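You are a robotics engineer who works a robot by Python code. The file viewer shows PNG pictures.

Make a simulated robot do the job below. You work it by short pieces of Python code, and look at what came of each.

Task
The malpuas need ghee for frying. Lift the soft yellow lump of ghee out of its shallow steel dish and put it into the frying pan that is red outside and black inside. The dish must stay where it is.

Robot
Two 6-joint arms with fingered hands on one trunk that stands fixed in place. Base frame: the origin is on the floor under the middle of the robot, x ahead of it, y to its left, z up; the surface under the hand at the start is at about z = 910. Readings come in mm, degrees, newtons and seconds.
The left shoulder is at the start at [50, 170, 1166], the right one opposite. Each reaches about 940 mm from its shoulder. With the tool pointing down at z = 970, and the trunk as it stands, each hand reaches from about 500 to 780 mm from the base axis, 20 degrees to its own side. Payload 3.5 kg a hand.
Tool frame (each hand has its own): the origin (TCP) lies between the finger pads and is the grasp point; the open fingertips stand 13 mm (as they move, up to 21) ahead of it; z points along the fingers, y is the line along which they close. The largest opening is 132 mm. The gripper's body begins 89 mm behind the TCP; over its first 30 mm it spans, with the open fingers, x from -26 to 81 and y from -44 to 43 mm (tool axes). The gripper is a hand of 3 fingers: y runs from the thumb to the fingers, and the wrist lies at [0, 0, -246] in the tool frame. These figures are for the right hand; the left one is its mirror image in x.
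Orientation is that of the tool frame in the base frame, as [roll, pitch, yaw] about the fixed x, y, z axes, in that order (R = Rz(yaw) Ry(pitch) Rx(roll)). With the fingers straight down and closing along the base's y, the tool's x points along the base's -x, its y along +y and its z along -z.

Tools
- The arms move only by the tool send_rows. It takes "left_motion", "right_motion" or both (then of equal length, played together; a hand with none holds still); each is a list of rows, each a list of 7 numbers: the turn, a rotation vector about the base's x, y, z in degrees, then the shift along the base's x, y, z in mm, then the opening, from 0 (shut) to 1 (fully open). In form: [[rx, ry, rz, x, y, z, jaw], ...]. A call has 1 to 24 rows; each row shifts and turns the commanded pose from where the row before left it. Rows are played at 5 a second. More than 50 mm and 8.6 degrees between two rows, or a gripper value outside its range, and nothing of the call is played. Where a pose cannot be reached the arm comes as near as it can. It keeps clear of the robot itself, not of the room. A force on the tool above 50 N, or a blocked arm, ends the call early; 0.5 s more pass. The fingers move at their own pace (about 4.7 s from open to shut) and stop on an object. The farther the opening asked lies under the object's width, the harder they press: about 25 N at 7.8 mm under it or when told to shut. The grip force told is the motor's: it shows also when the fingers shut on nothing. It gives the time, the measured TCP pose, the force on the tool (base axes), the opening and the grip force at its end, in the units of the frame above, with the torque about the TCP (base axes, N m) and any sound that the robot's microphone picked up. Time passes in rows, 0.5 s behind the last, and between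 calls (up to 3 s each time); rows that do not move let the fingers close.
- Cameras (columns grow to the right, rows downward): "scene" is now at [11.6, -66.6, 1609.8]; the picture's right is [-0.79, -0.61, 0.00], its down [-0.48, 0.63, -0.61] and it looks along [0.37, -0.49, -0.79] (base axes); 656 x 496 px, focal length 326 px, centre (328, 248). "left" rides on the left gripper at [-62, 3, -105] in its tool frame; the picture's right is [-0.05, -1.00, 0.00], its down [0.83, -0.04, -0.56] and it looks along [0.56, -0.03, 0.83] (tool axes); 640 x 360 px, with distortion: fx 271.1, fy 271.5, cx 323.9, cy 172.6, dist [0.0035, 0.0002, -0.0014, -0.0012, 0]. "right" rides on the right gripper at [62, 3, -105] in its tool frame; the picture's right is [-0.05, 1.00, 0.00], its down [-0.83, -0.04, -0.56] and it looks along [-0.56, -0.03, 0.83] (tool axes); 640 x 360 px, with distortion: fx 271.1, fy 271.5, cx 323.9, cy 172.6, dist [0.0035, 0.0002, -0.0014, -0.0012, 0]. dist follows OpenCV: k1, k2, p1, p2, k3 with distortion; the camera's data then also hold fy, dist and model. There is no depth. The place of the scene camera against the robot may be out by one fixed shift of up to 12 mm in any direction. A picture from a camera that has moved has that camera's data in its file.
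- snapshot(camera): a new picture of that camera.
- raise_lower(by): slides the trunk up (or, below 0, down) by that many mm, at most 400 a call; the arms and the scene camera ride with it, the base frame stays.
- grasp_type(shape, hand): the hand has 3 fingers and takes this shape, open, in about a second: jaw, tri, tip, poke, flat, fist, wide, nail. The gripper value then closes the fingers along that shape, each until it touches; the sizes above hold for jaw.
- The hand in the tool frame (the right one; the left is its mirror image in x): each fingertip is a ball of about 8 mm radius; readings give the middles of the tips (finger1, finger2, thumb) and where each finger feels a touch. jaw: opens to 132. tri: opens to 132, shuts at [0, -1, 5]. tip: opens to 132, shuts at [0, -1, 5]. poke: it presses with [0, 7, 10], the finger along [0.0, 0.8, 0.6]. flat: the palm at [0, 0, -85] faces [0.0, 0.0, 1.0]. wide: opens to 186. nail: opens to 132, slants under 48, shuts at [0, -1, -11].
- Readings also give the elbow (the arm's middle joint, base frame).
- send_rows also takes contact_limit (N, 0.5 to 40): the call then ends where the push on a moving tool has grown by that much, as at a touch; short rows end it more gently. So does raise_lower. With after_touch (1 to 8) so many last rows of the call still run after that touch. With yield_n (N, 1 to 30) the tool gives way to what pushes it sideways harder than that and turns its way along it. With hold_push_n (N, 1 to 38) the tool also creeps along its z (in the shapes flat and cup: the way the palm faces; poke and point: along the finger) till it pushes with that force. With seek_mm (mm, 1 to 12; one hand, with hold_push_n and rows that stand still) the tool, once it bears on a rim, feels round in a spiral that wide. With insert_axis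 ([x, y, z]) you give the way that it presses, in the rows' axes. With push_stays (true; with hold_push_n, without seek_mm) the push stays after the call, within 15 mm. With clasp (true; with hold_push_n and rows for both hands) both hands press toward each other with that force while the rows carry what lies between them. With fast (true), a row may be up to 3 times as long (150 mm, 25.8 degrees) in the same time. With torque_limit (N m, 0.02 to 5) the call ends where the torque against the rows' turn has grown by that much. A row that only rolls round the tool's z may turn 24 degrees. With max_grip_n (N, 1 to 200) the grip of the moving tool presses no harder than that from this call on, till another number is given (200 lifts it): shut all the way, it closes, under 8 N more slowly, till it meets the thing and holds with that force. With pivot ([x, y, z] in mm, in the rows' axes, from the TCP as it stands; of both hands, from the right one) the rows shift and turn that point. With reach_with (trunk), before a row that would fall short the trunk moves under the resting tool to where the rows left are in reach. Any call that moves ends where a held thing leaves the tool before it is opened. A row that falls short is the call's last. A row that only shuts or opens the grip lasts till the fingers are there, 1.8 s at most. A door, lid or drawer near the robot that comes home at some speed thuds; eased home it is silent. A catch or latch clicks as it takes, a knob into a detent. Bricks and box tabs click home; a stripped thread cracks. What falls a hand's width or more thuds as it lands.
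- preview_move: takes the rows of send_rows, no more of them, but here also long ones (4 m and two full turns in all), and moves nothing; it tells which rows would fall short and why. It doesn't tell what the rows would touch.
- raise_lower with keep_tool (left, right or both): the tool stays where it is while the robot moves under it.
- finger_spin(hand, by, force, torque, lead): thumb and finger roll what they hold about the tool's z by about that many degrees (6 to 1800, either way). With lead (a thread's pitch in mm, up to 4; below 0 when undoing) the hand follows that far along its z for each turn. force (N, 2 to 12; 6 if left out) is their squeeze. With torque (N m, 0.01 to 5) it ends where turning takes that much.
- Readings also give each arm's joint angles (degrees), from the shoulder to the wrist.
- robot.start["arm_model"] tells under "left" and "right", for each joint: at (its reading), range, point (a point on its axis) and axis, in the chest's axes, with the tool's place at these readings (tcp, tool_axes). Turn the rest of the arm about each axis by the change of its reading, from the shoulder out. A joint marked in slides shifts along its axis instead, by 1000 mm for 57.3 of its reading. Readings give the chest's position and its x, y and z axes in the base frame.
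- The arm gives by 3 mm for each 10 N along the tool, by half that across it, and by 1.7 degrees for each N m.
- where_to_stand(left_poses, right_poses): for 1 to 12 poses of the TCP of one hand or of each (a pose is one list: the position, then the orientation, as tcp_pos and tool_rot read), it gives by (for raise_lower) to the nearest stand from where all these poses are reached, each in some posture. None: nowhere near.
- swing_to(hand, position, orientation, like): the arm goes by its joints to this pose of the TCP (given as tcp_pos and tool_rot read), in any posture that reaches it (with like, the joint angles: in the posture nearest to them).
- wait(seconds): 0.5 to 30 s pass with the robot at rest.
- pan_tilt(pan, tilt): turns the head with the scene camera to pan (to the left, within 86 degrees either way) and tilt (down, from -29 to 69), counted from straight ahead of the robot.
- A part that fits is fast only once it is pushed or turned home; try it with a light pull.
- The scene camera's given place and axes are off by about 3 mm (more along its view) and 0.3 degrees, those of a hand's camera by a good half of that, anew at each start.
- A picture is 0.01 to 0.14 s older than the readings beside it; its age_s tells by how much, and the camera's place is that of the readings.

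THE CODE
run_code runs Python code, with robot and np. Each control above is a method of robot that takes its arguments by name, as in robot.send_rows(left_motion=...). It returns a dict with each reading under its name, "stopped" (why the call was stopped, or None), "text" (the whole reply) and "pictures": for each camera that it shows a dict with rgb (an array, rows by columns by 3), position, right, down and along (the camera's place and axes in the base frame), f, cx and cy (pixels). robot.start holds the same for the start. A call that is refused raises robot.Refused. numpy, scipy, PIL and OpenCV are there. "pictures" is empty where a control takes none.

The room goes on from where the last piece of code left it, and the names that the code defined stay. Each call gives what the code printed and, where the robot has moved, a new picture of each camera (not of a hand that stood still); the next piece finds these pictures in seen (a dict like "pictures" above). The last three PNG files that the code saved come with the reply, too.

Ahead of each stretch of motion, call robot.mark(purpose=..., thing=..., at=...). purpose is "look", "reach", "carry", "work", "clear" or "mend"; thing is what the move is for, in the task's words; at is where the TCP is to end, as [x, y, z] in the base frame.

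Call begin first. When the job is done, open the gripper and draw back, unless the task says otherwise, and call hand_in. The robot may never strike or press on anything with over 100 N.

Request:
begin()

```text
The code runs in /workdir/runs/start0.
clock: 0.0
left_tcp_pos: [641.2, -74.0, 1134.8]
left_tool_rot: [179.9, 0.0, -179.9]
left_force: [0.3, -0.3, 0.8]
left_wrist_torque: [-0.03, -0.05, -0.02]
left_finger_gap: 131.9
left_grasp_force: 0.1
left_shape: jaw
left_fingertips: [[-12.5, 73.6, 5.5], [11.5, 73.7, 4.4], [-0.6, -75.2, 3.4]]
left_joint angles: [-22.4, 108.8, 0.0, 14.5, 0.0, -108.8, 112.4]
left_elbow: [550.7, -39.3, 1347.7]
right_tcp_pos: [428.7, -516.1, 1157.8]
right_tool_rot: [-180.0, -0.1, -180.0]
right_force: [0.0, 0.4, 1.1]
right_wrist_torque: [0.01, 0.0, 0.03]
right_finger_gap: 132.0
right_grasp_force: 0.0
right_shape: jaw
right_fingertips: [[11.7, 73.8, 5.2], [-11.9, 74.2, 4.6], [-0.4, -74.7, 4.5]]
right_joint angles: [42.4, 115.1, 0.0, 8.3, 0.0, -115.1, -132.4]
right_elbow: [360.8, -457.2, 1363.9]
trunk travel left (down, up): [-651.0, 59.0]
chest position: [0.5, -1.2, 1165.4]
chest axes: [[1.0, 0.0, -0.0009], [0.0, 1.0, 0.0007], [0.0009, -0.0007, 1.0]]
head pan, tilt: [-52.6, 52.1]
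at 0 s; pictures: scene, right, left
```

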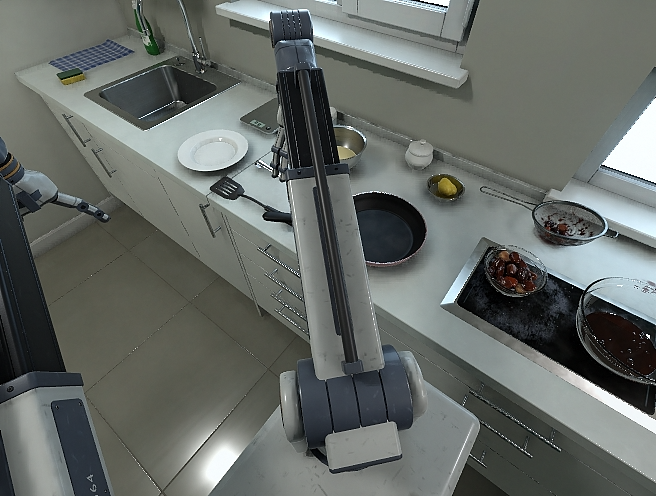

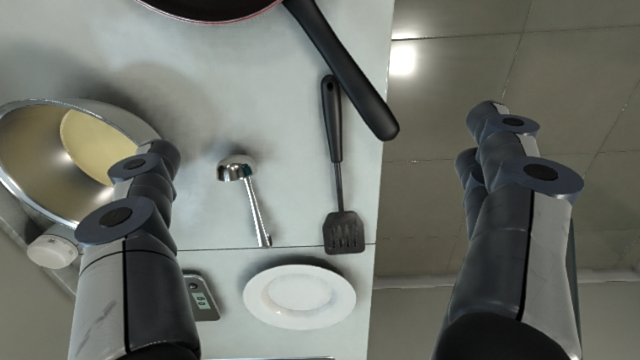

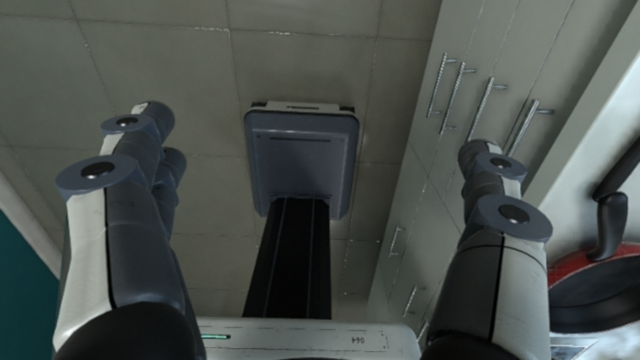

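```python
from PIL import Image
import cv2
print(robot.start.keys())
print(robot.start['arm_model'])
P=robot.start['pictures']
for k,v in P.items():
    print(k,{a:(b if a!='rgb' else b.shape) for a,b in v.items()})
def ray(c,u,v):
    if 'dist' in c and c['dist'] is not None:
        K=np.array([[c['f'],0,c['cx']],[0,c.get('fy',c['f']),c['cy']],[0,0,1.]])
        x,y=cv2.undistortPoints(np.array([[[u,v]]],float),K,np.array(c['dist'],float))[0,0]
    else:
        x=(u-c['cx'])/c['f'];y=(v-c['cy'])/c['f']
    d=np.array(c['along'])+x*np.array(c['right'])+y*np.array(c['down'])
    return np.array(c['position'],float),d/np.linalg.norm(d)
def atz(c,u,v,z):
    o,d=ray(c,u,v);return o+d*(z-o[2])/d[2]
def proj(c,p):
    q=np.array(p,float)-np.array(c['position'])
    z=q@np.array(c['along'])
    return np.stack([c['cx']+c['f']*(q@np.array(c['right']))/z,c['cy']+c.get('fy',c['f'])*(q@np.array(c['down']))/z],-1)
def crop(c,box,s,name):
    im=Image.fromarray(np.asarray(c['rgb']).astype(np.uint8)).crop(box)
    im.resize((im.width*s,im.height*s),Image.BICUBIC).save(name)
S=P['scene']
crop(S,(400,150,490,220),10,'a.png')
crop(S,(320,110,560,300),4,'b.png')
print(atz(S,446,187,930),atz(S,386,228,950))
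```

```text
dict_keys(['stopped', 'text', 'clock', 'left_tcp_pos', 'left_tool_rot', 'left_force', 'left_wrist_torque', 'left_finger_gap', 'left_grasp_force', 'left_shape', 'left_fingertips', 'left_joint angles', 'left_elbow', 'right_tcp_pos', 'right_tool_rot', 'right_force', 'right_wrist_torque', 'right_finger_gap', 'right_grasp_force', 'right_shape', 'right_fingertips', 'right_joint angles', 'right_elbow', 'trunk travel left (down, up)', 'chest position', 'chest axes', 'head pan, tilt', 'pictures', 'arm_model'])
{'left': {'at': [-22.42, 108.77, 0.0, 14.55, 0.0, -108.77, 112.42], 'range': [[-107.0, 107.0], [38.0, 138.0], [0.0, 0.0], [0.0, 16.0], [-164.0, 164.0], [-115.0, 115.0], [-172.0, 172.0]], 'point': [[49.1, 170.8, -129.3], [49.0, 170.9, 0.7], [311.5, 62.6, 97.5], [551.1, -36.2, 186.0], [551.1, -36.2, 186.0], [638.6, -72.3, 218.2], [638.7, -72.3, 153.2]], 'axis': [[-0.0009, 0.0007, 1.0], [-0.3813, -0.9244, 0.0004], [0.0, 0.0, 0.0], [0.875, -0.3608, 0.3229], [-0.875, 0.3608, -0.3229], [-0.3813, -0.9244, 0.0003], [-0.001, 0.0007, 1.0]], 'slides': [False, False, False, True, False, False, False], 'tcp': [638.9, -72.5, -28.1], 'tool_axes': [[-1.0, 0.0, -0.001], [0.0, 1.0, -0.0007], [0.001, -0.0007, -1.0]]}, 'right': {'at': [42.43, 115.09, 0.0, 8.31, 0.0, -115.09, -132.43], 'range': [[-107.0, 107.0], [38.0, 138.0], [0.0, 0.0], [0.0, 16.0], [-164.0, 164.0], [-115.0, 115.0], [-172.0, 172.0]], 'point': [[49.1, -169.2, -129.1], [49.0, -169.1, 0.9], [249.4, -352.3, 128.4], [359.6, -453.1, 198.6], [359.6, -453.1, 198.6], [426.5, -514.2, 241.1], [426.5, -514.2, 176.1]], 'axis': [[0.0009, -0.0007, -1.0], [-0.6747, -0.7381, 0.0], [0.0, 0.0, 0.0], [0.6681, -0.6107, 0.4251], [0.6681, -0.6107, 0.4251], [-0.6747, -0.7381, 0.0], [0.0008, -0.0008, -1.0]], 'slides': [False, False, False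, True, False, False, False], 'tcp': [426.7, -514.4, -5.3], 'tool_axes': [[-1.0, 0.0, -0.0008], [0.0, 1.0, -0.0008], [0.0008, -0.0008, -1.0]]}}
scene {'position': array([  11.6,  -66.6, 1609.8]), 'right': array([-7.939e-01, -6.081e-01,  2.000e-04]), 'down': array([-0.48  ,  0.6265, -0.6141]), 'along': array([ 0.3732, -0.4876, -0.7893]), 'f': 326.0, 'cx': 328.0, 'cy': 248.0, 'age_s': 0.025, 'rgb': (496, 656, 3)}
right {'position': array([ 366.6, -512.8, 1262.9]), 'right': array([0.0511, 0.9986, 0.0023]), 'down': array([ 0.8315, -0.0438,  0.5538]), 'along': array([ 0.5532, -0.0264, -0.8327]), 'f': 271.1, 'cx': 323.9, 'cy': 172.6, 'fy': 271.5, 'dist': array([ 0.0035,  0.0002, -0.0014, -0.0012,  0.    ]), 'model': 'radial', 'age_s': 0.047, 'rgb': (360, 640, 3)}
left {'position': array([ 702. ,  -70.6, 1240.3]), 'right': array([ 5.030e-02, -9.987e-01, -2.000e-04]), 'down': array([-0.8303, -0.0418,  0.5558]), 'along': array([-0.5551, -0.0278, -0.8313]), 'f': 271.1, 'cx': 323.9, 'cy': 172.6, 'fy': 271.5, 'dist': array([ 0.0035,  0.0002, -0.0014, -0.0012,  0.    ]), 'model': 'radial', 'age_s': 0.049, 'rgb': (360, 640, 3)}
[ 188.68103468 -898.24320676  930.        ] [ 241.07755146 -623.36897684  950.        ]
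at 0 s; pictures: a.png, b.png
```

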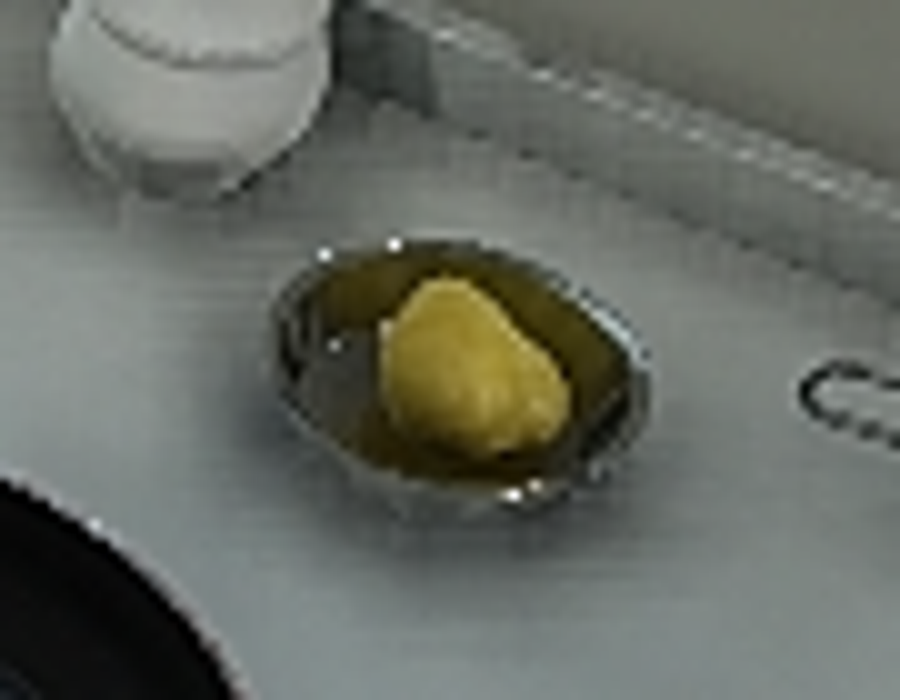

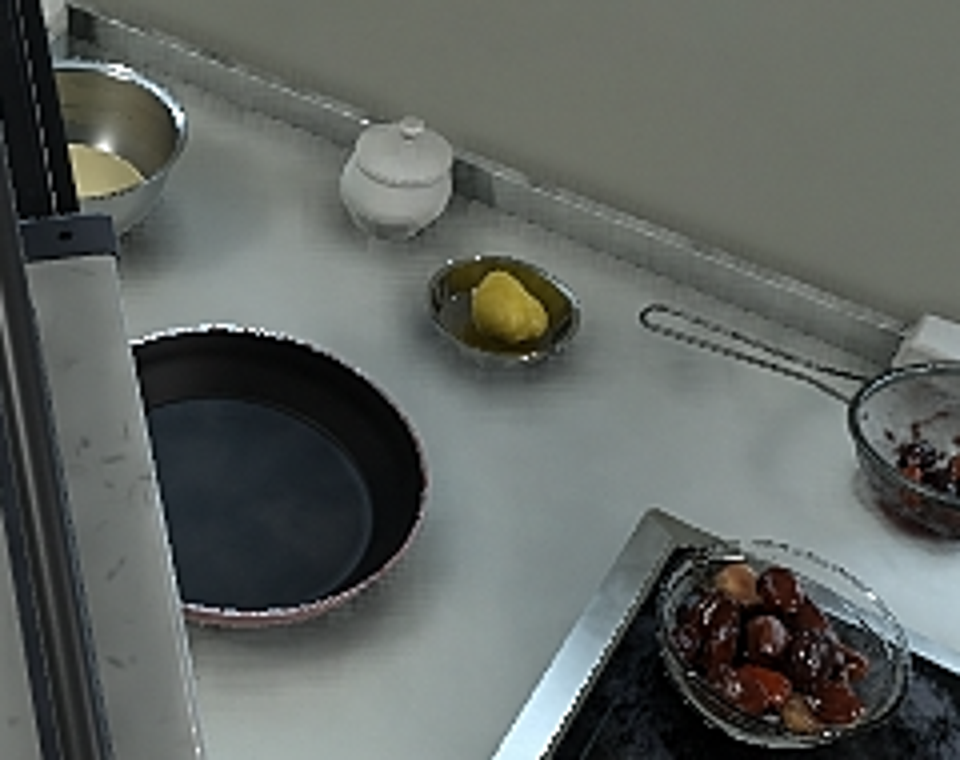

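```python
from scipy.optimize import least_squares
from scipy.spatial.transform import Rotation as Rot
ims=[robot.snapshot(camera='scene')['pictures']['scene'] for _ in range(6)]
S=dict(ims[0]); S['rgb']=np.mean([i['rgb'] for i in ims],0)
def rect(c,x0,x1,y0,y1,z,s,name):
    xs=np.arange(x1,x0,-1/s); ys=np.arange(y0,y1,1/s)
    X,Y=np.meshgrid(xs,ys)
    uv=proj(c,np.stack([X,Y,np.full_like(X,z)],-1)).astype(np.float32)
    im=cv2.remap(np.asarray(c['rgb']).astype(np.uint8),uv[...,0],uv[...,1],cv2.INTER_CUBIC)
    st=50 if s<4 else 20
    for x in range(int(np.ceil(x0/st))*st,x1,st):
        u=int((x1-x)*s); cv2.line(im,(u,0),(u,12),(255,0,0)); cv2.putText(im,str(x),(u-12,24),0,.4,(255,0,0))
    for y in range(int(np.ceil(y0/st))*st,y1,st):
        v=int((y-y0)*s); cv2.line(im,(0,v),(12,v),(255,0,0)); cv2.putText(im,str(y),(14,v+4),0,.4,(255,0,0))
    Image.fromarray(im).save(name)
rect(S,-100,550,-1100,-400,910,1.4,'a.png')
crop(S,(420,165,475,210),16,'b.png')
def circ(c,pts,z):
    Q=np.array([atz(c,u,v,z)[:2] for u,v in pts])
    r=least_squares(lambda p:np.linalg.norm(Q-p[:2],axis=1)-p[2],[*Q.mean(0),50])
    return r.x.round(1),r.fun.std().round(2)
rim=[(400+u/10-.5,150+v/10-.5) for u,v in [(268,330),(290,280),(325,254),(394,241),(470,243),(550,270),(620,322),(652,385),(640,440),(595,478),(515,497),(440,490),(360,458),(295,400)]]
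for z in (925,935,945): print(z,circ(S,rim,z))
pr=[(320+u/4-.5,110+v/4-.5) for u,v in [(135,342),(215,326),(300,341),(375,385),(415,440),(427,490),(410,545),(360,593),(280,619),(190,614)]]
for z in (945,955,965): print(z,circ(S,pr,z))
pb=[(320+u/4-.5,110+v/4-.5) for u,v in [(155,408),(215,398),(290,412),(345,452),(372,515),(360,565)]]
print(circ(S,pb,915))
for u,v in [(450,278),(385,330),(380,390),(430,440),(510,452),(568,415),(545,355)]:
    print(atz(S,400+u/10-.5,150+v/10-.5,930).round(0))
Image.fromarray(P['right']['rgb']).resize((1280,720)).save('c.png')
```

```text
925 (array([ 194. , -908.6,   59.3]), np.float64(0.93))
935 (array([ 191.4, -896.3,   58.4]), np.float64(0.92))
945 (array([ 188.7, -884. ,   57.6]), np.float64(0.9))
945 (array([ 269.4, -622.8,  133.3]), np.float64(0.98))
955 (array([ 265.5, -614.4,  131.3]), np.float64(0.97))
965 (array([ 261.6, -606.1,  129.3]), np.float64(0.95))
(array([ 261.9, -614.8,  100.7]), np.float64(0.58))
[ 212. -938.  930.]
[ 218. -902.  930.]
[ 207. -876.  930.]
[ 184. -865.  930.]
[ 163. -874.  930.]
[ 156. -901.  930.]
[ 173. -922.  930.]
at 0 s; pictures: a.png, b.png, c.png
```

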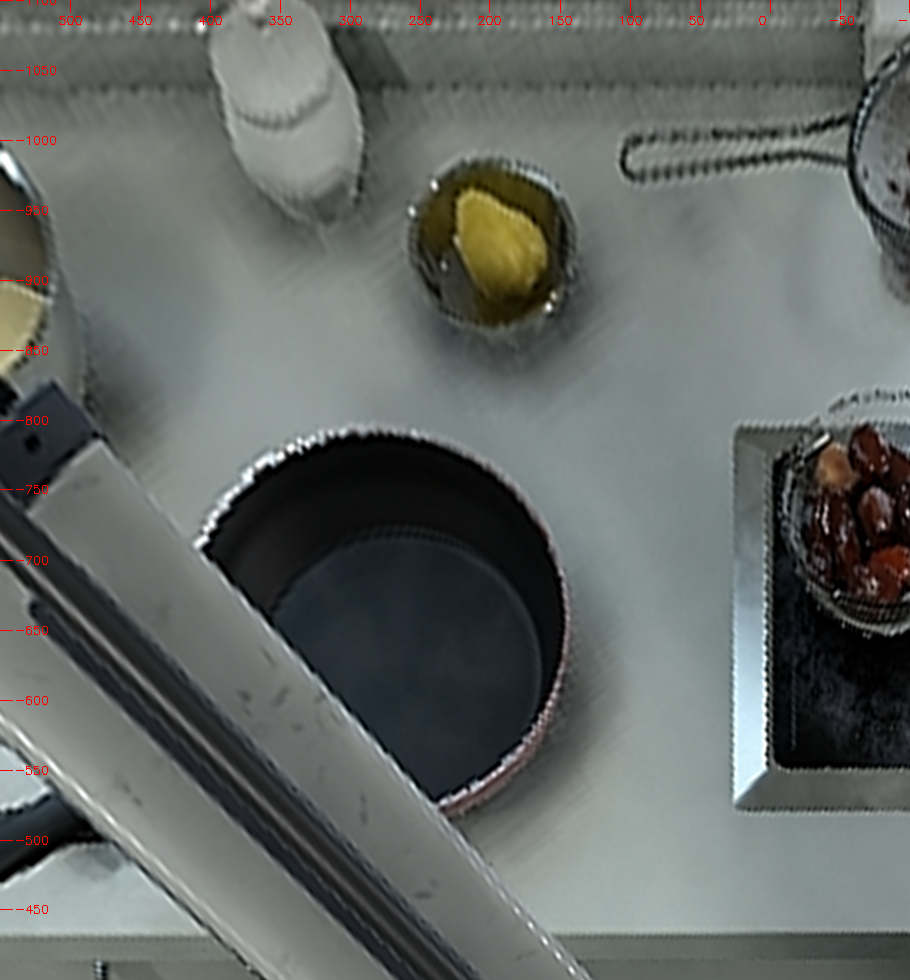

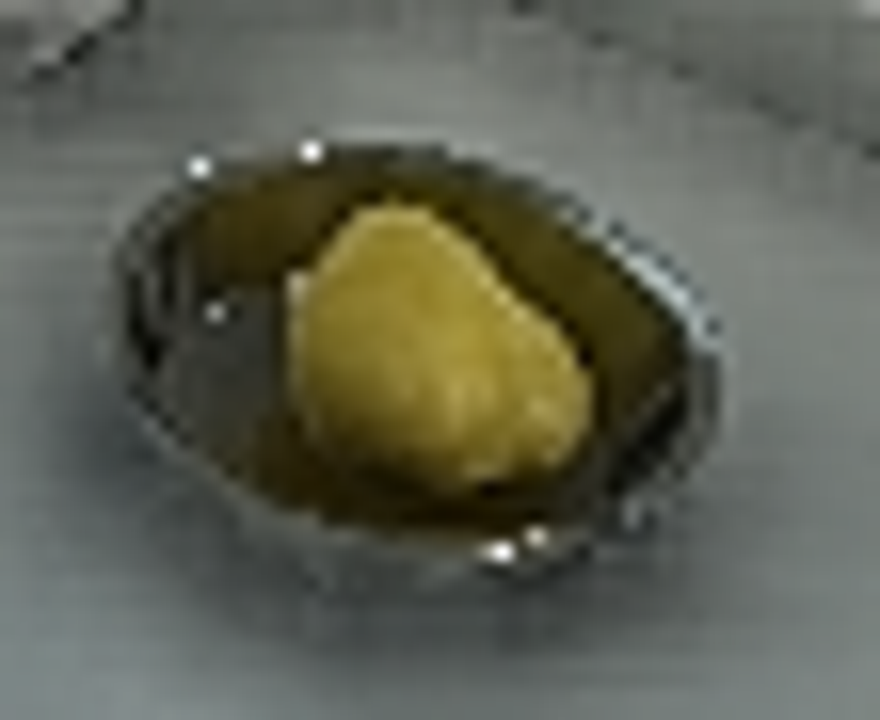

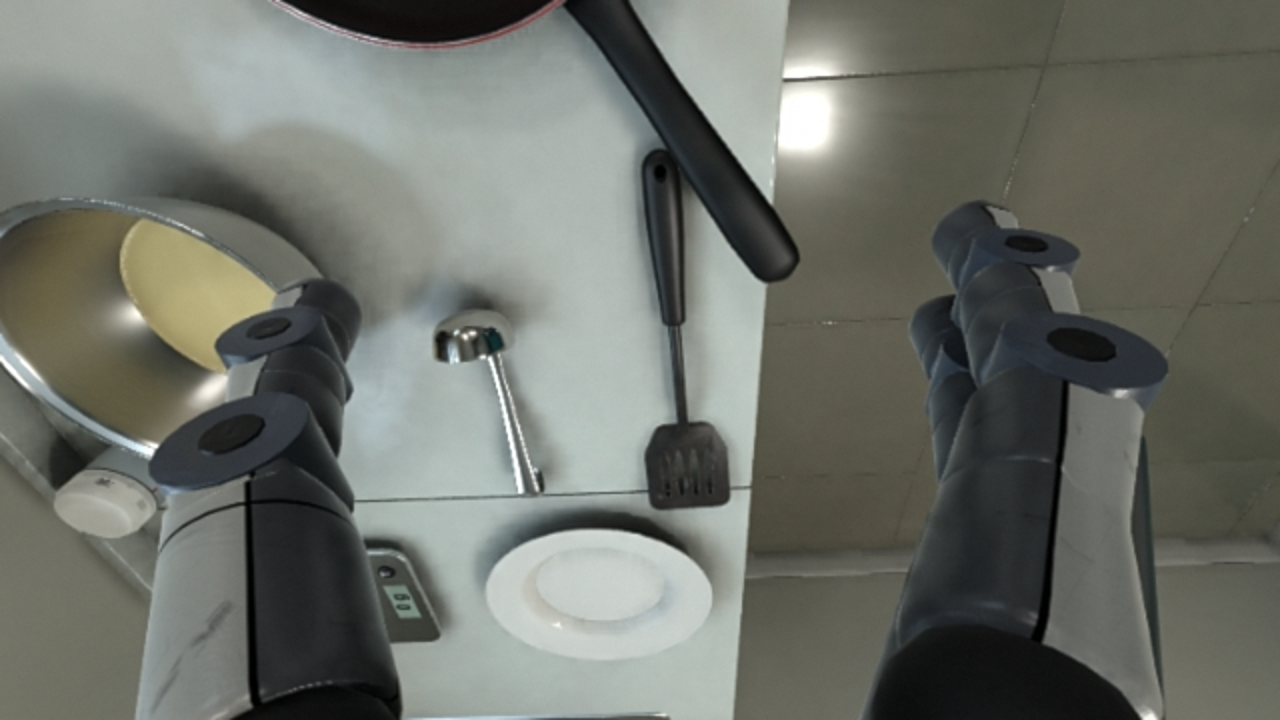

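```python
def Rm(rpy): return Rot.from_euler('xyz',rpy,degrees=True)
cur_p=np.array(robot.start['right_tcp_pos'],float); cur_R=Rm(robot.start['right_tool_rot']); cur_j=1.0
def ori(yaw,tilt): return Rm([180,tilt,yaw])
for yaw,tilt in [(101,10),(101,13),(125,12),(125,15),(140,15),(140,18)]:
    R=ori(yaw,tilt); p=np.array([190,-898,925.])
    r=robot.preview_move(right_motion=[[*(R*cur_R.inv()).as_rotvec(degrees=True),*(p-cur_p),0.6]])
    print(yaw,tilt,R.as_matrix()[:,2].round(2),r['text'])
```

```text
101 10 [ 0.03 -0.17 -0.98] every row is in reach
right fingertips at the last pose, as now bent (base frame): [[260.0, -872.0, 919.0], [264.0, -895.0, 923.0], [115.0, -912.0, 922.0]]
101 13 [ 0.04 -0.22 -0.97] every row is in reach
right fingertips at the last pose, as now bent (base frame): [[260.0, -873.0, 919.0], [264.0, -896.0, 924.0], [116.0, -912.0, 922.0]]
125 12 [ 0.12 -0.17 -0.98] every row is in reach
right fingertips at the last pose, as now bent (base frame): [[243.0, -846.0, 919.0], [257.0, -865.0, 924.0], [128.0, -941.0, 922.0]]
125 15 [ 0.15 -0.21 -0.97] every row is in reach
right fingertips at the last pose, as now bent (base frame): [[244.0, -846.0, 918.0], [257.0, -865.0, 924.0], [128.0, -941.0, 922.0]]
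140 15 [ 0.2  -0.17 -0.97] every row is in reach
right fingertips at the last pose, as now bent (base frame): [[229.0, -834.0, 918.0], [246.0, -849.0, 924.0], [142.0, -955.0, 922.0]]
140 18 [ 0.24 -0.2  -0.95] every row is in reach
right fingertips at the last pose, as now bent (base frame): [[229.0, -834.0, 918.0], [246.0, -849.0, 925.0], [142.0, -955.0, 922.0]]
at 0 s; pictures: scene
```

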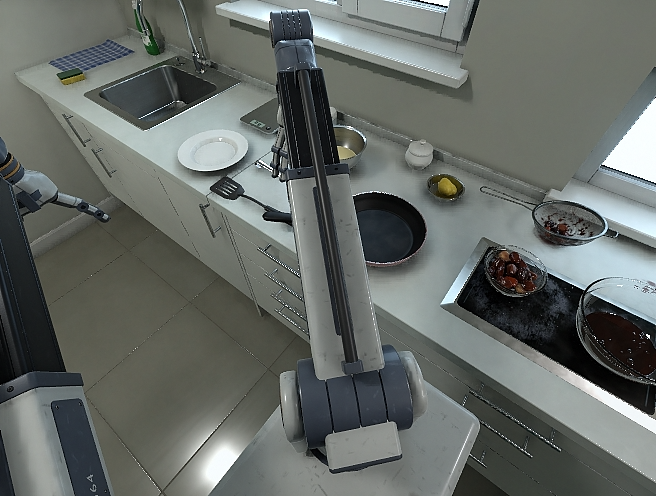

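```python
def plan(p,R,j,n,ease=True,jn=None):
    t=np.linspace(0,1,n+1); s=(3*t**2-2*t**3) if ease else t
    rv=(R*cur_R.inv()).as_rotvec(degrees=True); d=np.array(p,float)-cur_p
    jn=jn or n
    return [[*map(float,rv*ds),*map(float,d*ds),float(cur_j+(j-cur_j)*min(1,(i+1)/jn))] for i,ds in enumerate(np.diff(s))]
def show(r):
    for k in ['stopped','clock','right_tcp_pos','right_tool_rot','right_force','right_wrist_torque','right_finger_gap','right_grasp_force','right_fingertips','right_joint angles']: print(k,r.get(k))
def go(p,R,j,n,ease=True,jn=None,**kw):
    global cur_p,cur_R,cur_j
    r=robot.send_rows(right_motion=plan(p,R,j,n,ease,jn),**kw)
    if r['stopped']: cur_p=np.array(r['right_tcp_pos'],float); cur_R=Rm(r['right_tool_rot'])
    else: cur_p=np.array(p,float); cur_R=R
    cur_j=j
    print(r['text']); return r
Rg=ori(130,14); pre=np.array([190,-898,925.])-110*Rg.as_matrix()[:,2]
print(pre, robot.preview_move(right_motion=plan(pre,Rg,0.58,16))['text'])
robot.mark(purpose='reach',thing='lump of ghee',at=pre.tolist())
r1=go(pre,Rg,0.58,16)
```

```text
[ 172.89451633 -877.61447838 1031.73252989] every row is in reach
right fingertips at the last pose, as now bent (base frame): [[222.0, -821.0, 1025.0], [237.0, -839.0, 1031.0], [115.0, -926.0, 1029.0]]
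clock: 4.4
left_tcp_pos: [641.2, -74.4, 1134.6]
left_tool_rot: [179.8, -0.1, -179.9]
left_force: [-0.3, 0.0, 0.1]
left_wrist_torque: [0.03, 0.0, 0.01]
left_finger_gap: 131.9
left_grasp_force: 0.0
left_shape: jaw
left_fingertips: [[-12.5, 73.6, 5.5], [11.5, 73.7, 4.4], [-0.6, -75.2, 3.4]]
left_joint angles: [-22.4, 108.7, 0.0, 14.6, 0.0, -108.8, 112.4]
left_elbow: [552.6, -37.3, 1350.6]
right_tcp_pos: [171.3, -875.8, 1032.7]
right_tool_rot: [-180.0, 13.9, 129.8]
right_force: [-0.8, 0.7, -0.8]
right_wrist_torque: [-0.05, -0.01, 0.02]
right_finger_gap: 76.5
right_grasp_force: 0.1
right_shape: jaw
right_fingertips: [[11.7, 46.3, 6.3], [-12.0, 46.3, 5.2], [-0.1, -47.8, 4.0]]
right_joint angles: [82.9, 99.2, 0.0, 14.5, 7.5, -87.4, -122.3]
right_elbow: [118.4, -730.7, 1256.0]
right joints allow a turn about the tool's z of: [290.0, -50.0]
trunk travel left (down, up): [-651.0, 59.0]
chest position: [0.1, -1.6, 1165.4]
chest axes: [[1.0, 0.0, -0.0006], [0.0, 1.0, 0.0011], [0.0006, -0.0011, 1.0]]
head pan, tilt: [-52.6, 52.1]
at 4 s; pictures: scene, right
```

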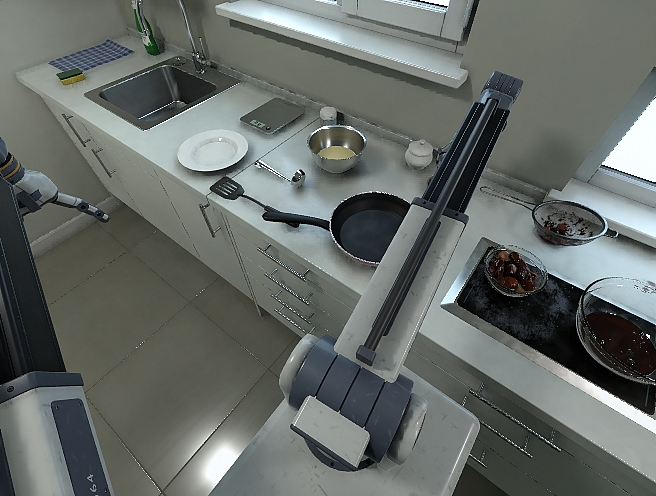

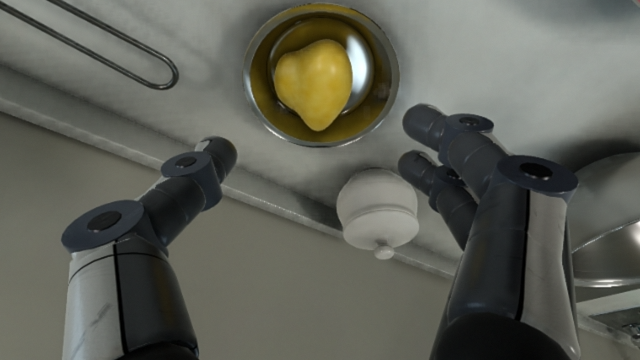

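```python
H1=seen['right']; S2=seen['scene']
print({a:b for a,b in H1.items() if a!='rgb'})
crop(H1,(235,0,410,155),6,'a.png')
rect(H1,115,265,-975,-825,932,6,'b.png')
crop(S2,(250,170,440,280),5,'c.png')
```

```text
{'position': array([ 119.1, -807.6, 1120.6]), 'right': array([0.7991, 0.6011, 0.0129]), 'down': array([ 0.3968, -0.5434,  0.7398]), 'along': array([ 0.4516, -0.5861, -0.6728]), 'f': 271.1, 'cx': 323.9, 'cy': 172.6, 'fy': 271.5, 'dist': array([ 0.0035,  0.0002, -0.0014, -0.0012,  0.    ]), 'model': 'radial', 'age_s': 0.042}
at 4 s; pictures: a.png, b.png, c.png
```

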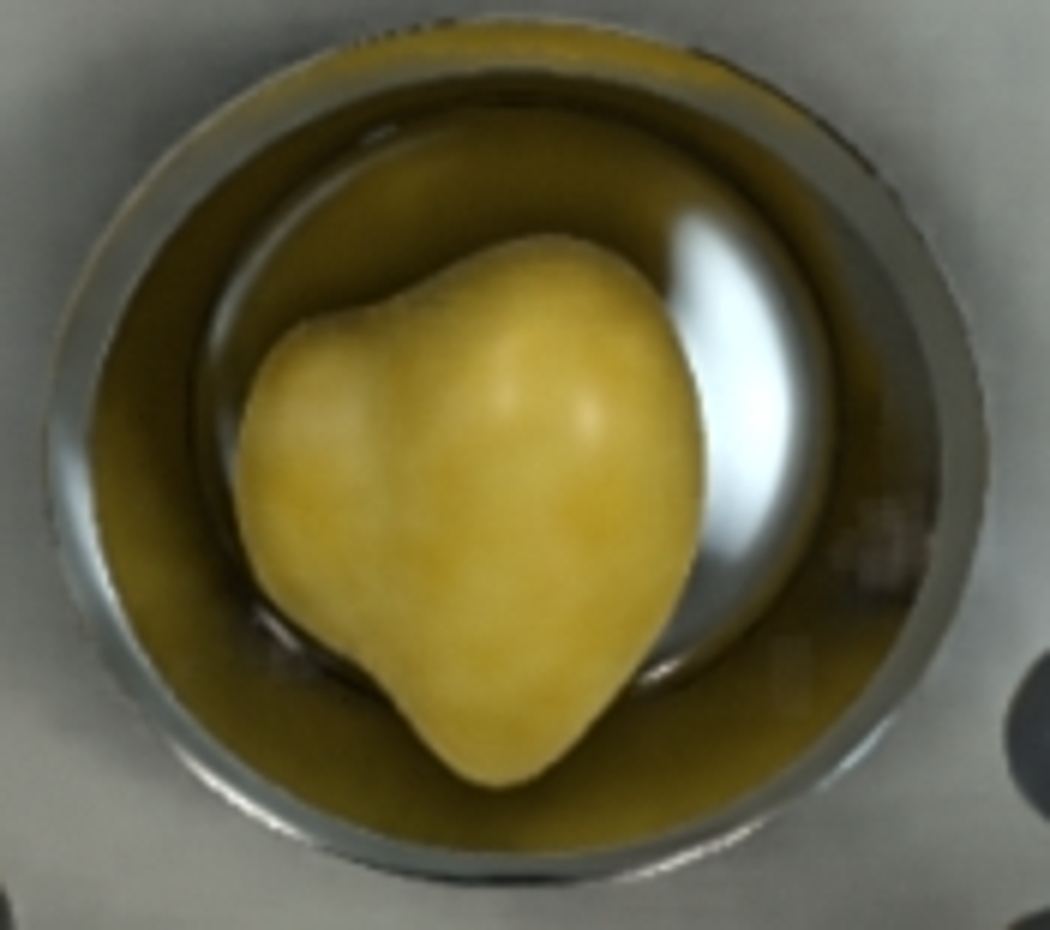

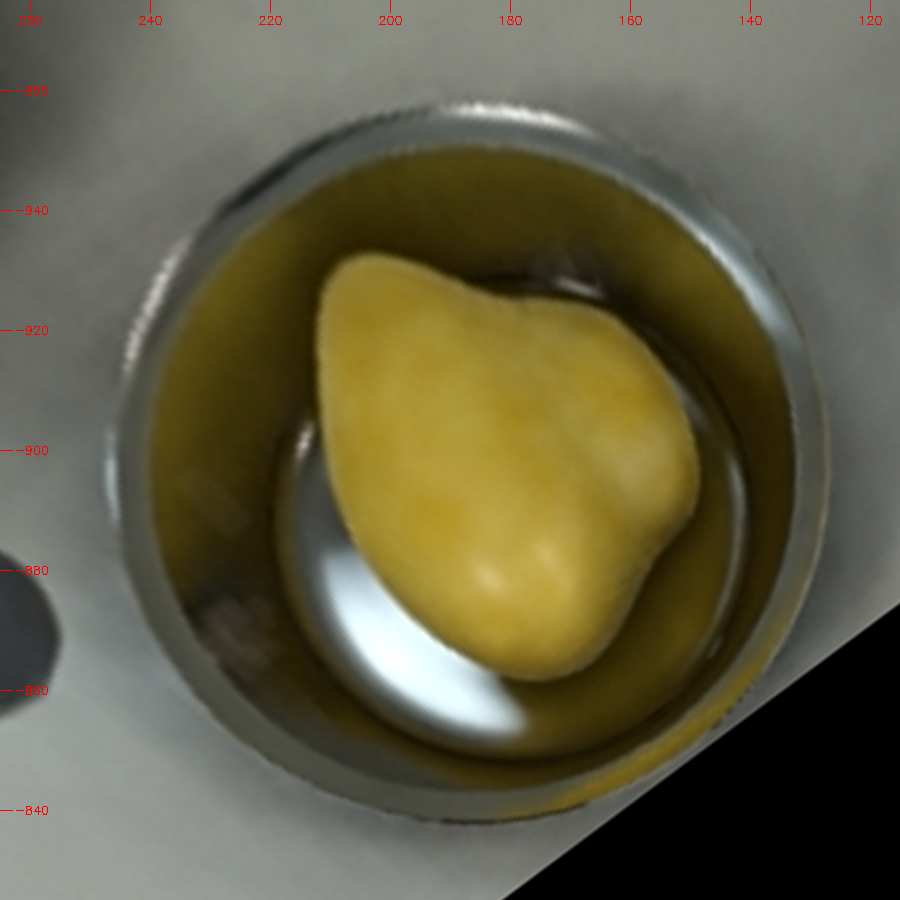

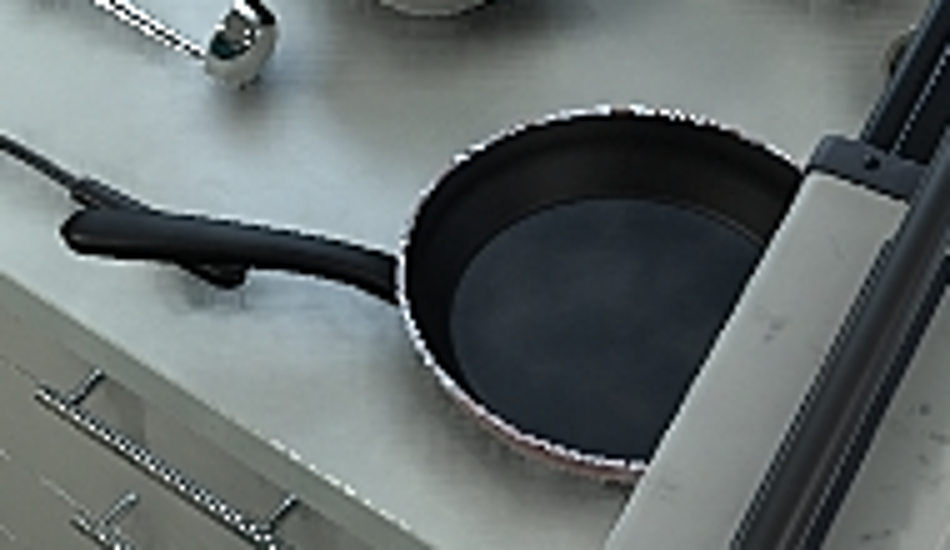

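```python
cv=lambda L:[(235+u/6-.5,v/6-.5) for u,v in L]
rimH=cv([(48,450),(80,280),(200,125),(350,42),(520,15),(700,50),(870,170),(965,320),(990,470),(955,630),(830,785),(650,876),(500,884),(330,852),(170,750),(75,600)])
inH=cv([(92,440),(130,280),(250,150),(380,85),(520,68),(690,100),(830,205),(920,350),(940,490),(900,630),(780,770),(640,838),(500,853),(340,820),(190,710),(115,570)])
flH=cv([(192,380),(230,260),(360,135),(510,102),(680,140),(790,250),(838,410),(800,550),(680,680),(260,630),(210,520)])
for z in (928,932,936,940): print(z,circ(H1,rimH,z),circ(H1,inH,z),circ(S,rim,z))
for z in (908,912,916,920): print(z,circ(H1,flH,z))
# visual hull
def mask(c,poly):
    return np.array(poly,np.float32)
polyH=cv([(238,480),(250,385),(295,325),(385,300),(470,255),(550,234),(620,258),(675,325),(704,440),(700,530),(665,630),(600,715),(540,775),(495,788),(450,765),(400,710),(355,660),(280,610),(248,560)])
polyS=[(420+u/16-.5,165+v/16-.5) for u,v in [(290,330),(300,280),(355,210),(410,200),(460,240),(510,295),(565,330),(592,390),(580,440),(520,480),(450,490),(380,470),(320,440),(298,390)]]
g=np.mgrid[140:230:1.5,-945:-850:1.5,912:975:1.5].reshape(3,-1).T
def inside(c,poly):
    uv=proj(c,g); m=np.zeros((500*6,660*6),np.uint8); cv2.fillPoly(m,[(np.array(poly)*6).astype(np.int32)],1)
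    i=np.clip((uv*6).astype(int),0,[3959,2999]); return m[i[:,1],i[:,0]]>0
V=g[inside(H1,polyH)&inside(S,polyS)]
ey=Rg.as_matrix()[:,1]; ex=np.array([np.cos(np.radians(130)),np.sin(np.radians(130)),0]); C=np.array([186,-897,0])
for z in np.arange(912,975,4.5):
    W=V[abs(V[:,2]-z)<.1]-C
    if len(W): print(z,'y',(W@ey).min().round(),(W@ey).max().round(),'x',(W@ex).min().round(),(W@ex).max().round())
for z in (920,925,930,935):
    print(z,[(((atz(H1,*q,z)-C)@ex).round(1),((atz(H1,*q,z)-C)@ey).round(1)) for q in cv([(238,480),(705,470),(550,234),(495,788),(490,490)])])
pr2=pr+[(250+u/5-.5,170+v/5-.5) for u,v in [(402,280),(415,215),(460,158),(540,118),(620,108),(720,125),(415,335),(460,395),(540,448),(630,466)]]
pb2=pb+[(250+u/5-.5,170+v/5-.5) for u,v in [(450,315),(470,255),(530,212),(620,198),(700,212),(462,365)]]
for z in (950,955,960): print(circ(S,pr2,z), circ(P['right'],[(u/2,v/2) for u,v in [(280,3),(340,33),(420,46),(500,33),(560,3)]],z))
print(circ(S,pb2,915))
```

```text
928 (array([ 188.8, -899.4,   61. ]), np.float64(0.45)) (array([ 187.6, -898.6,   54.8]), np.float64(0.41)) (array([ 193.2, -904.9,   59. ]), np.float64(0.93))
932 (array([ 187.3, -897.5,   59.8]), np.float64(0.44)) (array([ 186.2, -896.7,   53.7]), np.float64(0.4)) (array([ 192.2, -900. ,   58.7]), np.float64(0.92))
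936 (array([ 185.9, -895.6,   58.5]), np.float64(0.43)) (array([ 184.7, -894.8,   52.6]), np.float64(0.39)) (array([ 191.1, -895.1,   58.3]), np.float64(0.92))
940 (array([ 184.4, -893.7,   57.2]), np.float64(0.42)) (array([ 183.3, -892.9,   51.4]), np.float64(0.38)) (array([ 190. , -890.1,   58. ]), np.float64(0.91))
908 (array([ 187.1, -899.1,   45.2]), np.float64(0.83))
912 (array([ 185.8, -897.3,   44.3]), np.float64(0.81))
916 (array([ 184.5, -895.6,   43.5]), np.float64(0.8))
920 (array([ 183.3, -893.9,   42.6]), np.float64(0.78))
912.0 y -39.0 18.0 x -56.0 14.0
916.5 y -37.0 20.0 x -53.0 19.0
921.0 y -35.0 23.0 x -49.0 24.0
925.5 y -32.0 25.0 x -46.0 29.0
930.0 y -29.0 24.0 x -42.0 33.0
934.5 y -26.0 24.0 x -38.0 37.0
939.0 y -23.0 23.0 x -35.0 40.0
943.5 y -21.0 23.0 x -30.0 42.0
948.0 y -18.0 22.0 x -25.0 43.0
952.5 y -15.0 22.0 x -19.0 45.0
957.0 y -12.0 22.0 x -13.0 46.0
961.5 y -9.0 21.0 x -7.0 48.0
966.0 y -6.0 21.0 x -1.0 50.0
970.5 y -3.0 20.0 x 5.0 52.0
920 [(np.float64(3.4), np.float64(-36.6)), (np.float64(1.2), np.float64(25.3)), (np.float64(32.4), np.float64(6.2)), (np.float64(-50.3), np.float64(-6.3)), (np.float64(0.1), np.float64(-3.3))]
925 [(np.float64(6.1), np.float64(-35.5)), (np.float64(4.0), np.float64(24.9)), (np.float64(34.3), np.float64(6.2)), (np.float64(-46.3), np.float64(-6.0)), (np.float64(2.8), np.float64(-3.1))]
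930 [(np.float64(8.8), np.float64(-34.4)), (np.float64(6.7), np.float64(24.4)), (np.float64(36.3), np.float64(6.2)), (np.float64(-42.3), np.float64(-5.7)), (np.float64(5.6), np.float64(-2.9))]
935 [(np.float64(11.5), np.float64(-33.4)), (np.float64(9.5), np.float64(23.9)), (np.float64(38.3), np.float64(6.2)), (np.float64(-38.2), np.float64(-5.4)), (np.float64(8.4), np.float64(-2.6))]
(array([ 266.3, -620.8,  131.1]), np.float64(1.47)) (array([ 253.2, -618.2,  134.9]), np.float64(0.51))
(array([ 264.4, -616.6,  130.1]), np.float64(1.46)) (array([ 255. , -616.5,  132.8]), np.float64(0.5))
(array([ 262.4, -612.4,  129.1]), np.float64(1.45)) (array([ 256.8, -614.8,  130.6]), np.float64(0.5))
(array([ 262.6, -614.1,  101.3]), np.float64(1.2))
at 4 s; pictures: none, as the robot has not moved
```

```python
from scipy.interpolate import splprep,splev
from scipy.spatial import cKDTree
O=np.array([atz(H1,u,v,928)[:2] for u,v in polyH]); tck,_=splprep(np.vstack([O,O[:1]]).T,s=0,per=1); O=np.array(splev(np.linspace(0,1,600),tck)).T
M=cv2.moments(O.astype(np.float32)); cen=np.array([M['m10'],M['m01']])/M['m00']
vd=cen-H1['position'][:2]; vd/=np.linalg.norm(vd); O=O-np.outer((O-cen)@vd,vd)*0.05
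D=np.array([185.6,-896.2]); T=cKDTree(O); print(cen)
def touch(p,d):
    for s in np.arange(60,0,-.2):
        q=p+d*s; dist,i=T.query(q)
        if dist<=8: n=(q-O[i])/dist; return s,np.linalg.norm(q-D),np.degrees(np.arcsin(d[0]*n[1]-d[1]*n[0]))
for yaw in range(40,181,10):
    a=np.radians(yaw); X=np.array([np.cos(a),np.sin(a)]); Y=np.array([np.sin(a),-np.cos(a)])
    t=touch(cen,-Y); f1=touch(cen+12*X,Y); f2=touch(cen-12*X,Y)
    print(yaw,'thumb',np.round(t),'f1',np.round(f1),'f2',np.round(f2),'gap',round(t[0]+max(f1[0],f2[0])-16))
```

```text
[ 183.31716138 -900.29849744]
40 thumb [41. 39. 19.] f1 [44. 46. 39.] f2 [ 44.  48. -46.] gap 69
50 thumb [39. 38. 15.] f1 [40. 41. 42.] f2 [ 47.  51. -24.] gap 70
60 thumb [ 38.  38. -11.] f1 [37. 37. 32.] f2 [47. 50. -1.] gap 69
70 thumb [ 40.  41. -17.] f1 [35. 35. 26.] f2 [44. 47.  6.] gap 68
80 thumb [42. 43. -5.] f1 [35. 34. 24.] f2 [41. 43. 10.] gap 66
90 thumb [42. 44.  4.] f1 [34. 33. 21.] f2 [38. 39.  2.] gap 63
100 thumb [41. 44.  6.] f1 [34. 32. 19.] f2 [36. 37. -7.] gap 61
110 thumb [40. 44.  8.] f1 [34. 32. 14.] f2 [ 35.  35. -14.] gap 59
120 thumb [40. 44.  0.] f1 [35. 32. 12.] f2 [ 34.  34. -16.] gap 59
130 thumb [40. 44.  0.] f1 [36. 33.  7.] f2 [ 34.  33. -18.] gap 60
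140 thumb [39. 44.  5.] f1 [38. 35.  4.] f2 [ 34.  32. -21.] gap 61
150 thumb [38. 43. 12.] f1 [39. 37.  3.] f2 [ 34.  32. -24.] gap 62
160 thumb [36. 41. 18.] f1 [41. 39.  5.] f2 [ 35.  33. -27.] gap 61
170 thumb [35. 39. 11.] f1 [42. 40. 10.] f2 [ 37.  34. -30.] gap 61
180 thumb [ 35.  40. -21.] f1 [43. 41. 16.] f2 [ 39.  36. -32.] gap 62
at 4 s; pictures: none, as the robot has not moved
```

```python
Rg=ori(124,13); Z=Rg.as_matrix()[:,2]; Y=Rg.as_matrix()[:,1]
G=np.array([183.3,-899.5,925.])+1.0*Y-5*Z
p2=G-36*Z
print(G,p2)
robot.mark(purpose='reach',thing='lump of ghee',at=G.tolist())
r2=go(p2,Rg,67/132,7)
```

```text
[ 183.50008241 -898.00834272  929.87185032] [ 178.97160521 -891.29459918  964.94917266]
clock: 6.1
left_tcp_pos: [641.3, -74.5, 1134.5]
left_tool_rot: [179.8, -0.1, -179.9]
left_force: [0.7, 0.3, -0.4]
left_wrist_torque: [0.0, -0.03, -0.02]
left_finger_gap: 131.9
left_grasp_force: 0.2
left_shape: jaw
left_fingertips: [[-12.5, 73.6, 5.5], [11.5, 73.7, 4.4], [-0.6, -75.2, 3.4]]
left_joint angles: [-22.4, 108.7, 0.0, 14.6, 0.0, -108.8, 112.4]
left_elbow: [552.6, -37.3, 1350.6]
right_tcp_pos: [178.1, -890.7, 966.4]
right_tool_rot: [-179.7, 12.9, 124.1]
right_force: [0.4, -0.2, -0.1]
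right_wrist_torque: [-0.03, 0.0, 0.0]
right_finger_gap: 67.1
right_grasp_force: 0.1
right_shape: jaw
right_fingertips: [[12.2, 42.2, 4.7], [-11.2, 42.5, 5.1], [0.1, -41.8, 3.7]]
right_joint angles: [81.8, 93.6, 0.0, 15.0, 5.5, -81.7, -116.2]
right_elbow: [134.3, -745.8, 1202.1]
right joints allow a turn about the tool's z of: [280.0, -50.0]
trunk travel left (down, up): [-651.0, 59.0]
chest position: [0.2, -1.7, 1165.4]
chest axes: [[1.0, 0.0, -0.0006], [0.0, 1.0, 0.0012], [0.0006, -0.0012, 1.0]]
head pan, tilt: [-52.6, 52.1]
at 6 s; pictures: scene, right
```

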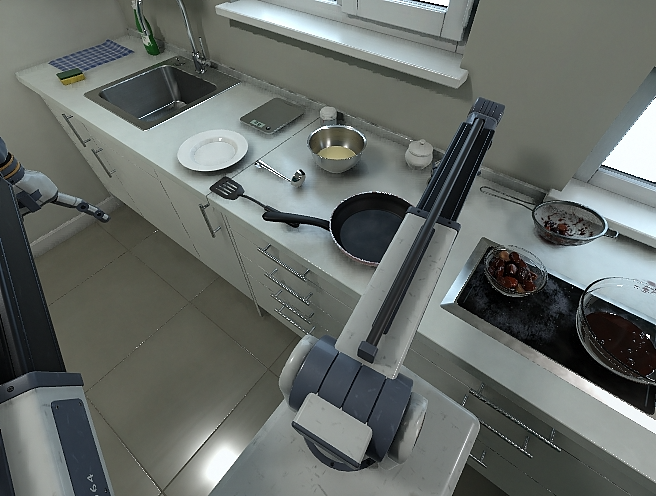

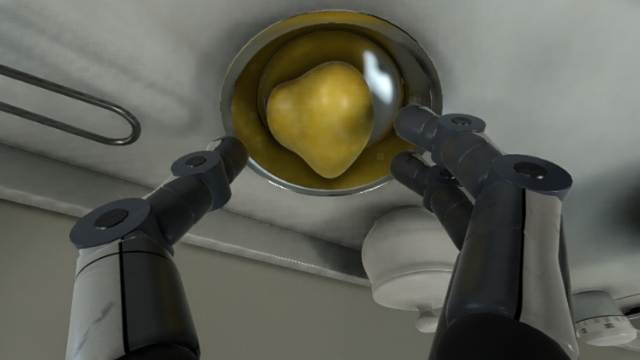

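```python
H2=seen['right']
box=(200,0,470,210); s=4
im=np.array(Image.fromarray(H2['rgb']).crop(box).resize((270*s,210*s),Image.BICUBIC))
Rn=Rm(r2['right_tool_rot']); pn=np.array(r2['right_tcp_pos'])
for t in r2['right_fingertips']:
    for base,col in ((pn,(0,255,0)),(G,(255,0,0))):
        q=base+Rn.apply(t); uv=proj(H2,q); rr=8*271/((q-H2['position'])@H2['along'])
        cv2.circle(im,(int((uv[0]+.5-box[0])*s),int((uv[1]+.5)*s)),int(rr*s),col,1)
        print(q.round(1),np.linalg.norm(q[:2]-D).round(1))
Image.fromarray(im).save('a.png')
rect(H2,115,265,-975,-825,932,6,'b.png')
```

```text
[ 207.  -858.1  958.9] 43.7
[ 212.4 -865.4  922.4] 40.8
[ 220.1 -876.9  963.7] 39.5
[ 225.5 -884.2  927.2] 41.6
[ 143.9 -914.7  963. ] 45.7
[ 149.3 -922.   926.5] 44.6
at 6 s; pictures: a.png, b.png
```

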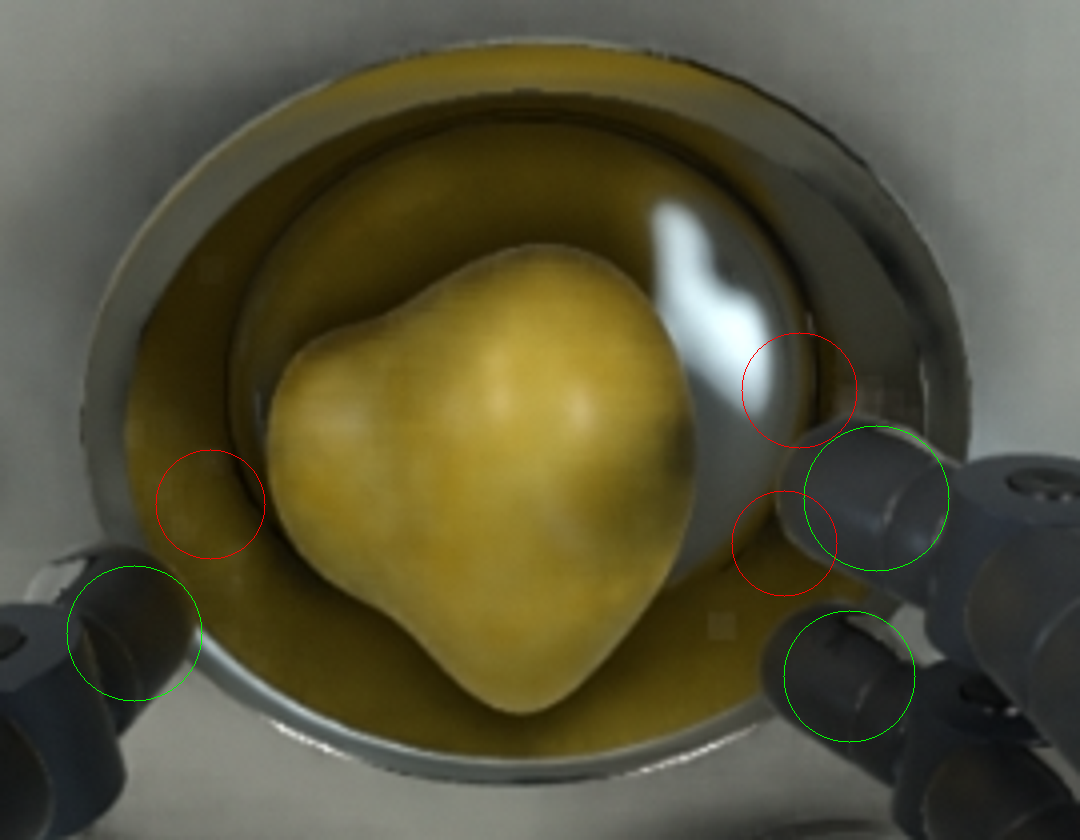

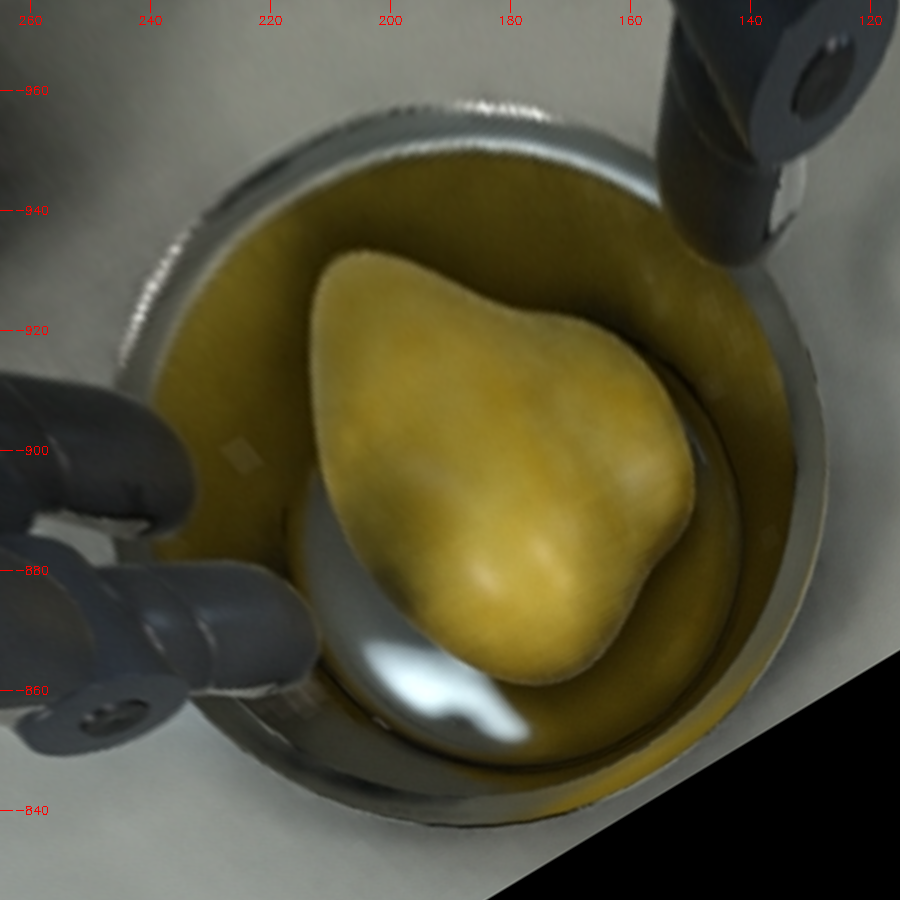

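```python
Xh=np.array([np.cos(np.radians(124)),np.sin(np.radians(124)),0])
G2=G+1.0*Y+2.0*Xh+np.array([0.5,-0.4,-2.5])
robot.mark(purpose='reach',thing='lump of ghee',at=G2.tolist())
r3=go(G2,Rg,63.8/132,8,ease=False,jn=1,contact_limit=3)
crop(r3['pictures']['right'] if 'right' in r3['pictures'] else robot.snapshot(camera='right')['pictures']['right'],(170,0,500,260),3,'a.png')
```

```text
clock: 7.7
left_tcp_pos: [641.2, -74.3, 1134.5]
left_tool_rot: [179.8, -0.1, -179.9]
left_force: [0.0, 0.2, -0.2]
left_wrist_torque: [0.01, 0.03, -0.01]
left_finger_gap: 131.9
left_grasp_force: 0.2
left_shape: jaw
left_fingertips: [[-12.5, 73.6, 5.5], [11.5, 73.7, 4.4], [-0.6, -75.2, 3.4]]
left_joint angles: [-22.4, 108.7, 0.0, 14.6, 0.0, -108.8, 112.4]
left_elbow: [552.6, -37.3, 1350.6]
right_tcp_pos: [180.8, -892.5, 951.9]
right_tool_rot: [-179.6, 13.1, 124.2]
right_force: [-0.6, 0.1, 1.0]
right_wrist_torque: [-0.05, 0.09, 0.02]
right_finger_gap: 63.2
right_grasp_force: 0.0
right_shape: jaw
right_fingertips: [[11.8, 39.4, 4.6], [-12.2, 38.9, 4.6], [0.3, -40.4, 4.1]]
right_touch: [-, -, [5.3, -46.8, 12.8]]
right_joint angles: [81.6, 92.3, 0.0, 15.0, 5.4, -80.2, -116.1]
right_elbow: [134.4, -746.0, 1189.5]
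right joints allow a turn about the tool's z of: [280.0, -50.0]
trunk travel left (down, up): [-651.0, 59.0]
chest position: [0.1, -1.5, 1165.3]
chest axes: [[1.0, 0.0, -0.0005], [0.0, 1.0, 0.001], [0.0005, -0.001, 1.0]]
head pan, tilt: [-52.6, 52.1]
stopped in row 6 (right hand): the force on the tool changed by as much as was asked; the commanded pose now lies on the row's line, as far along as the tool got
at 8 s; pictures: scene, right, a.png
```

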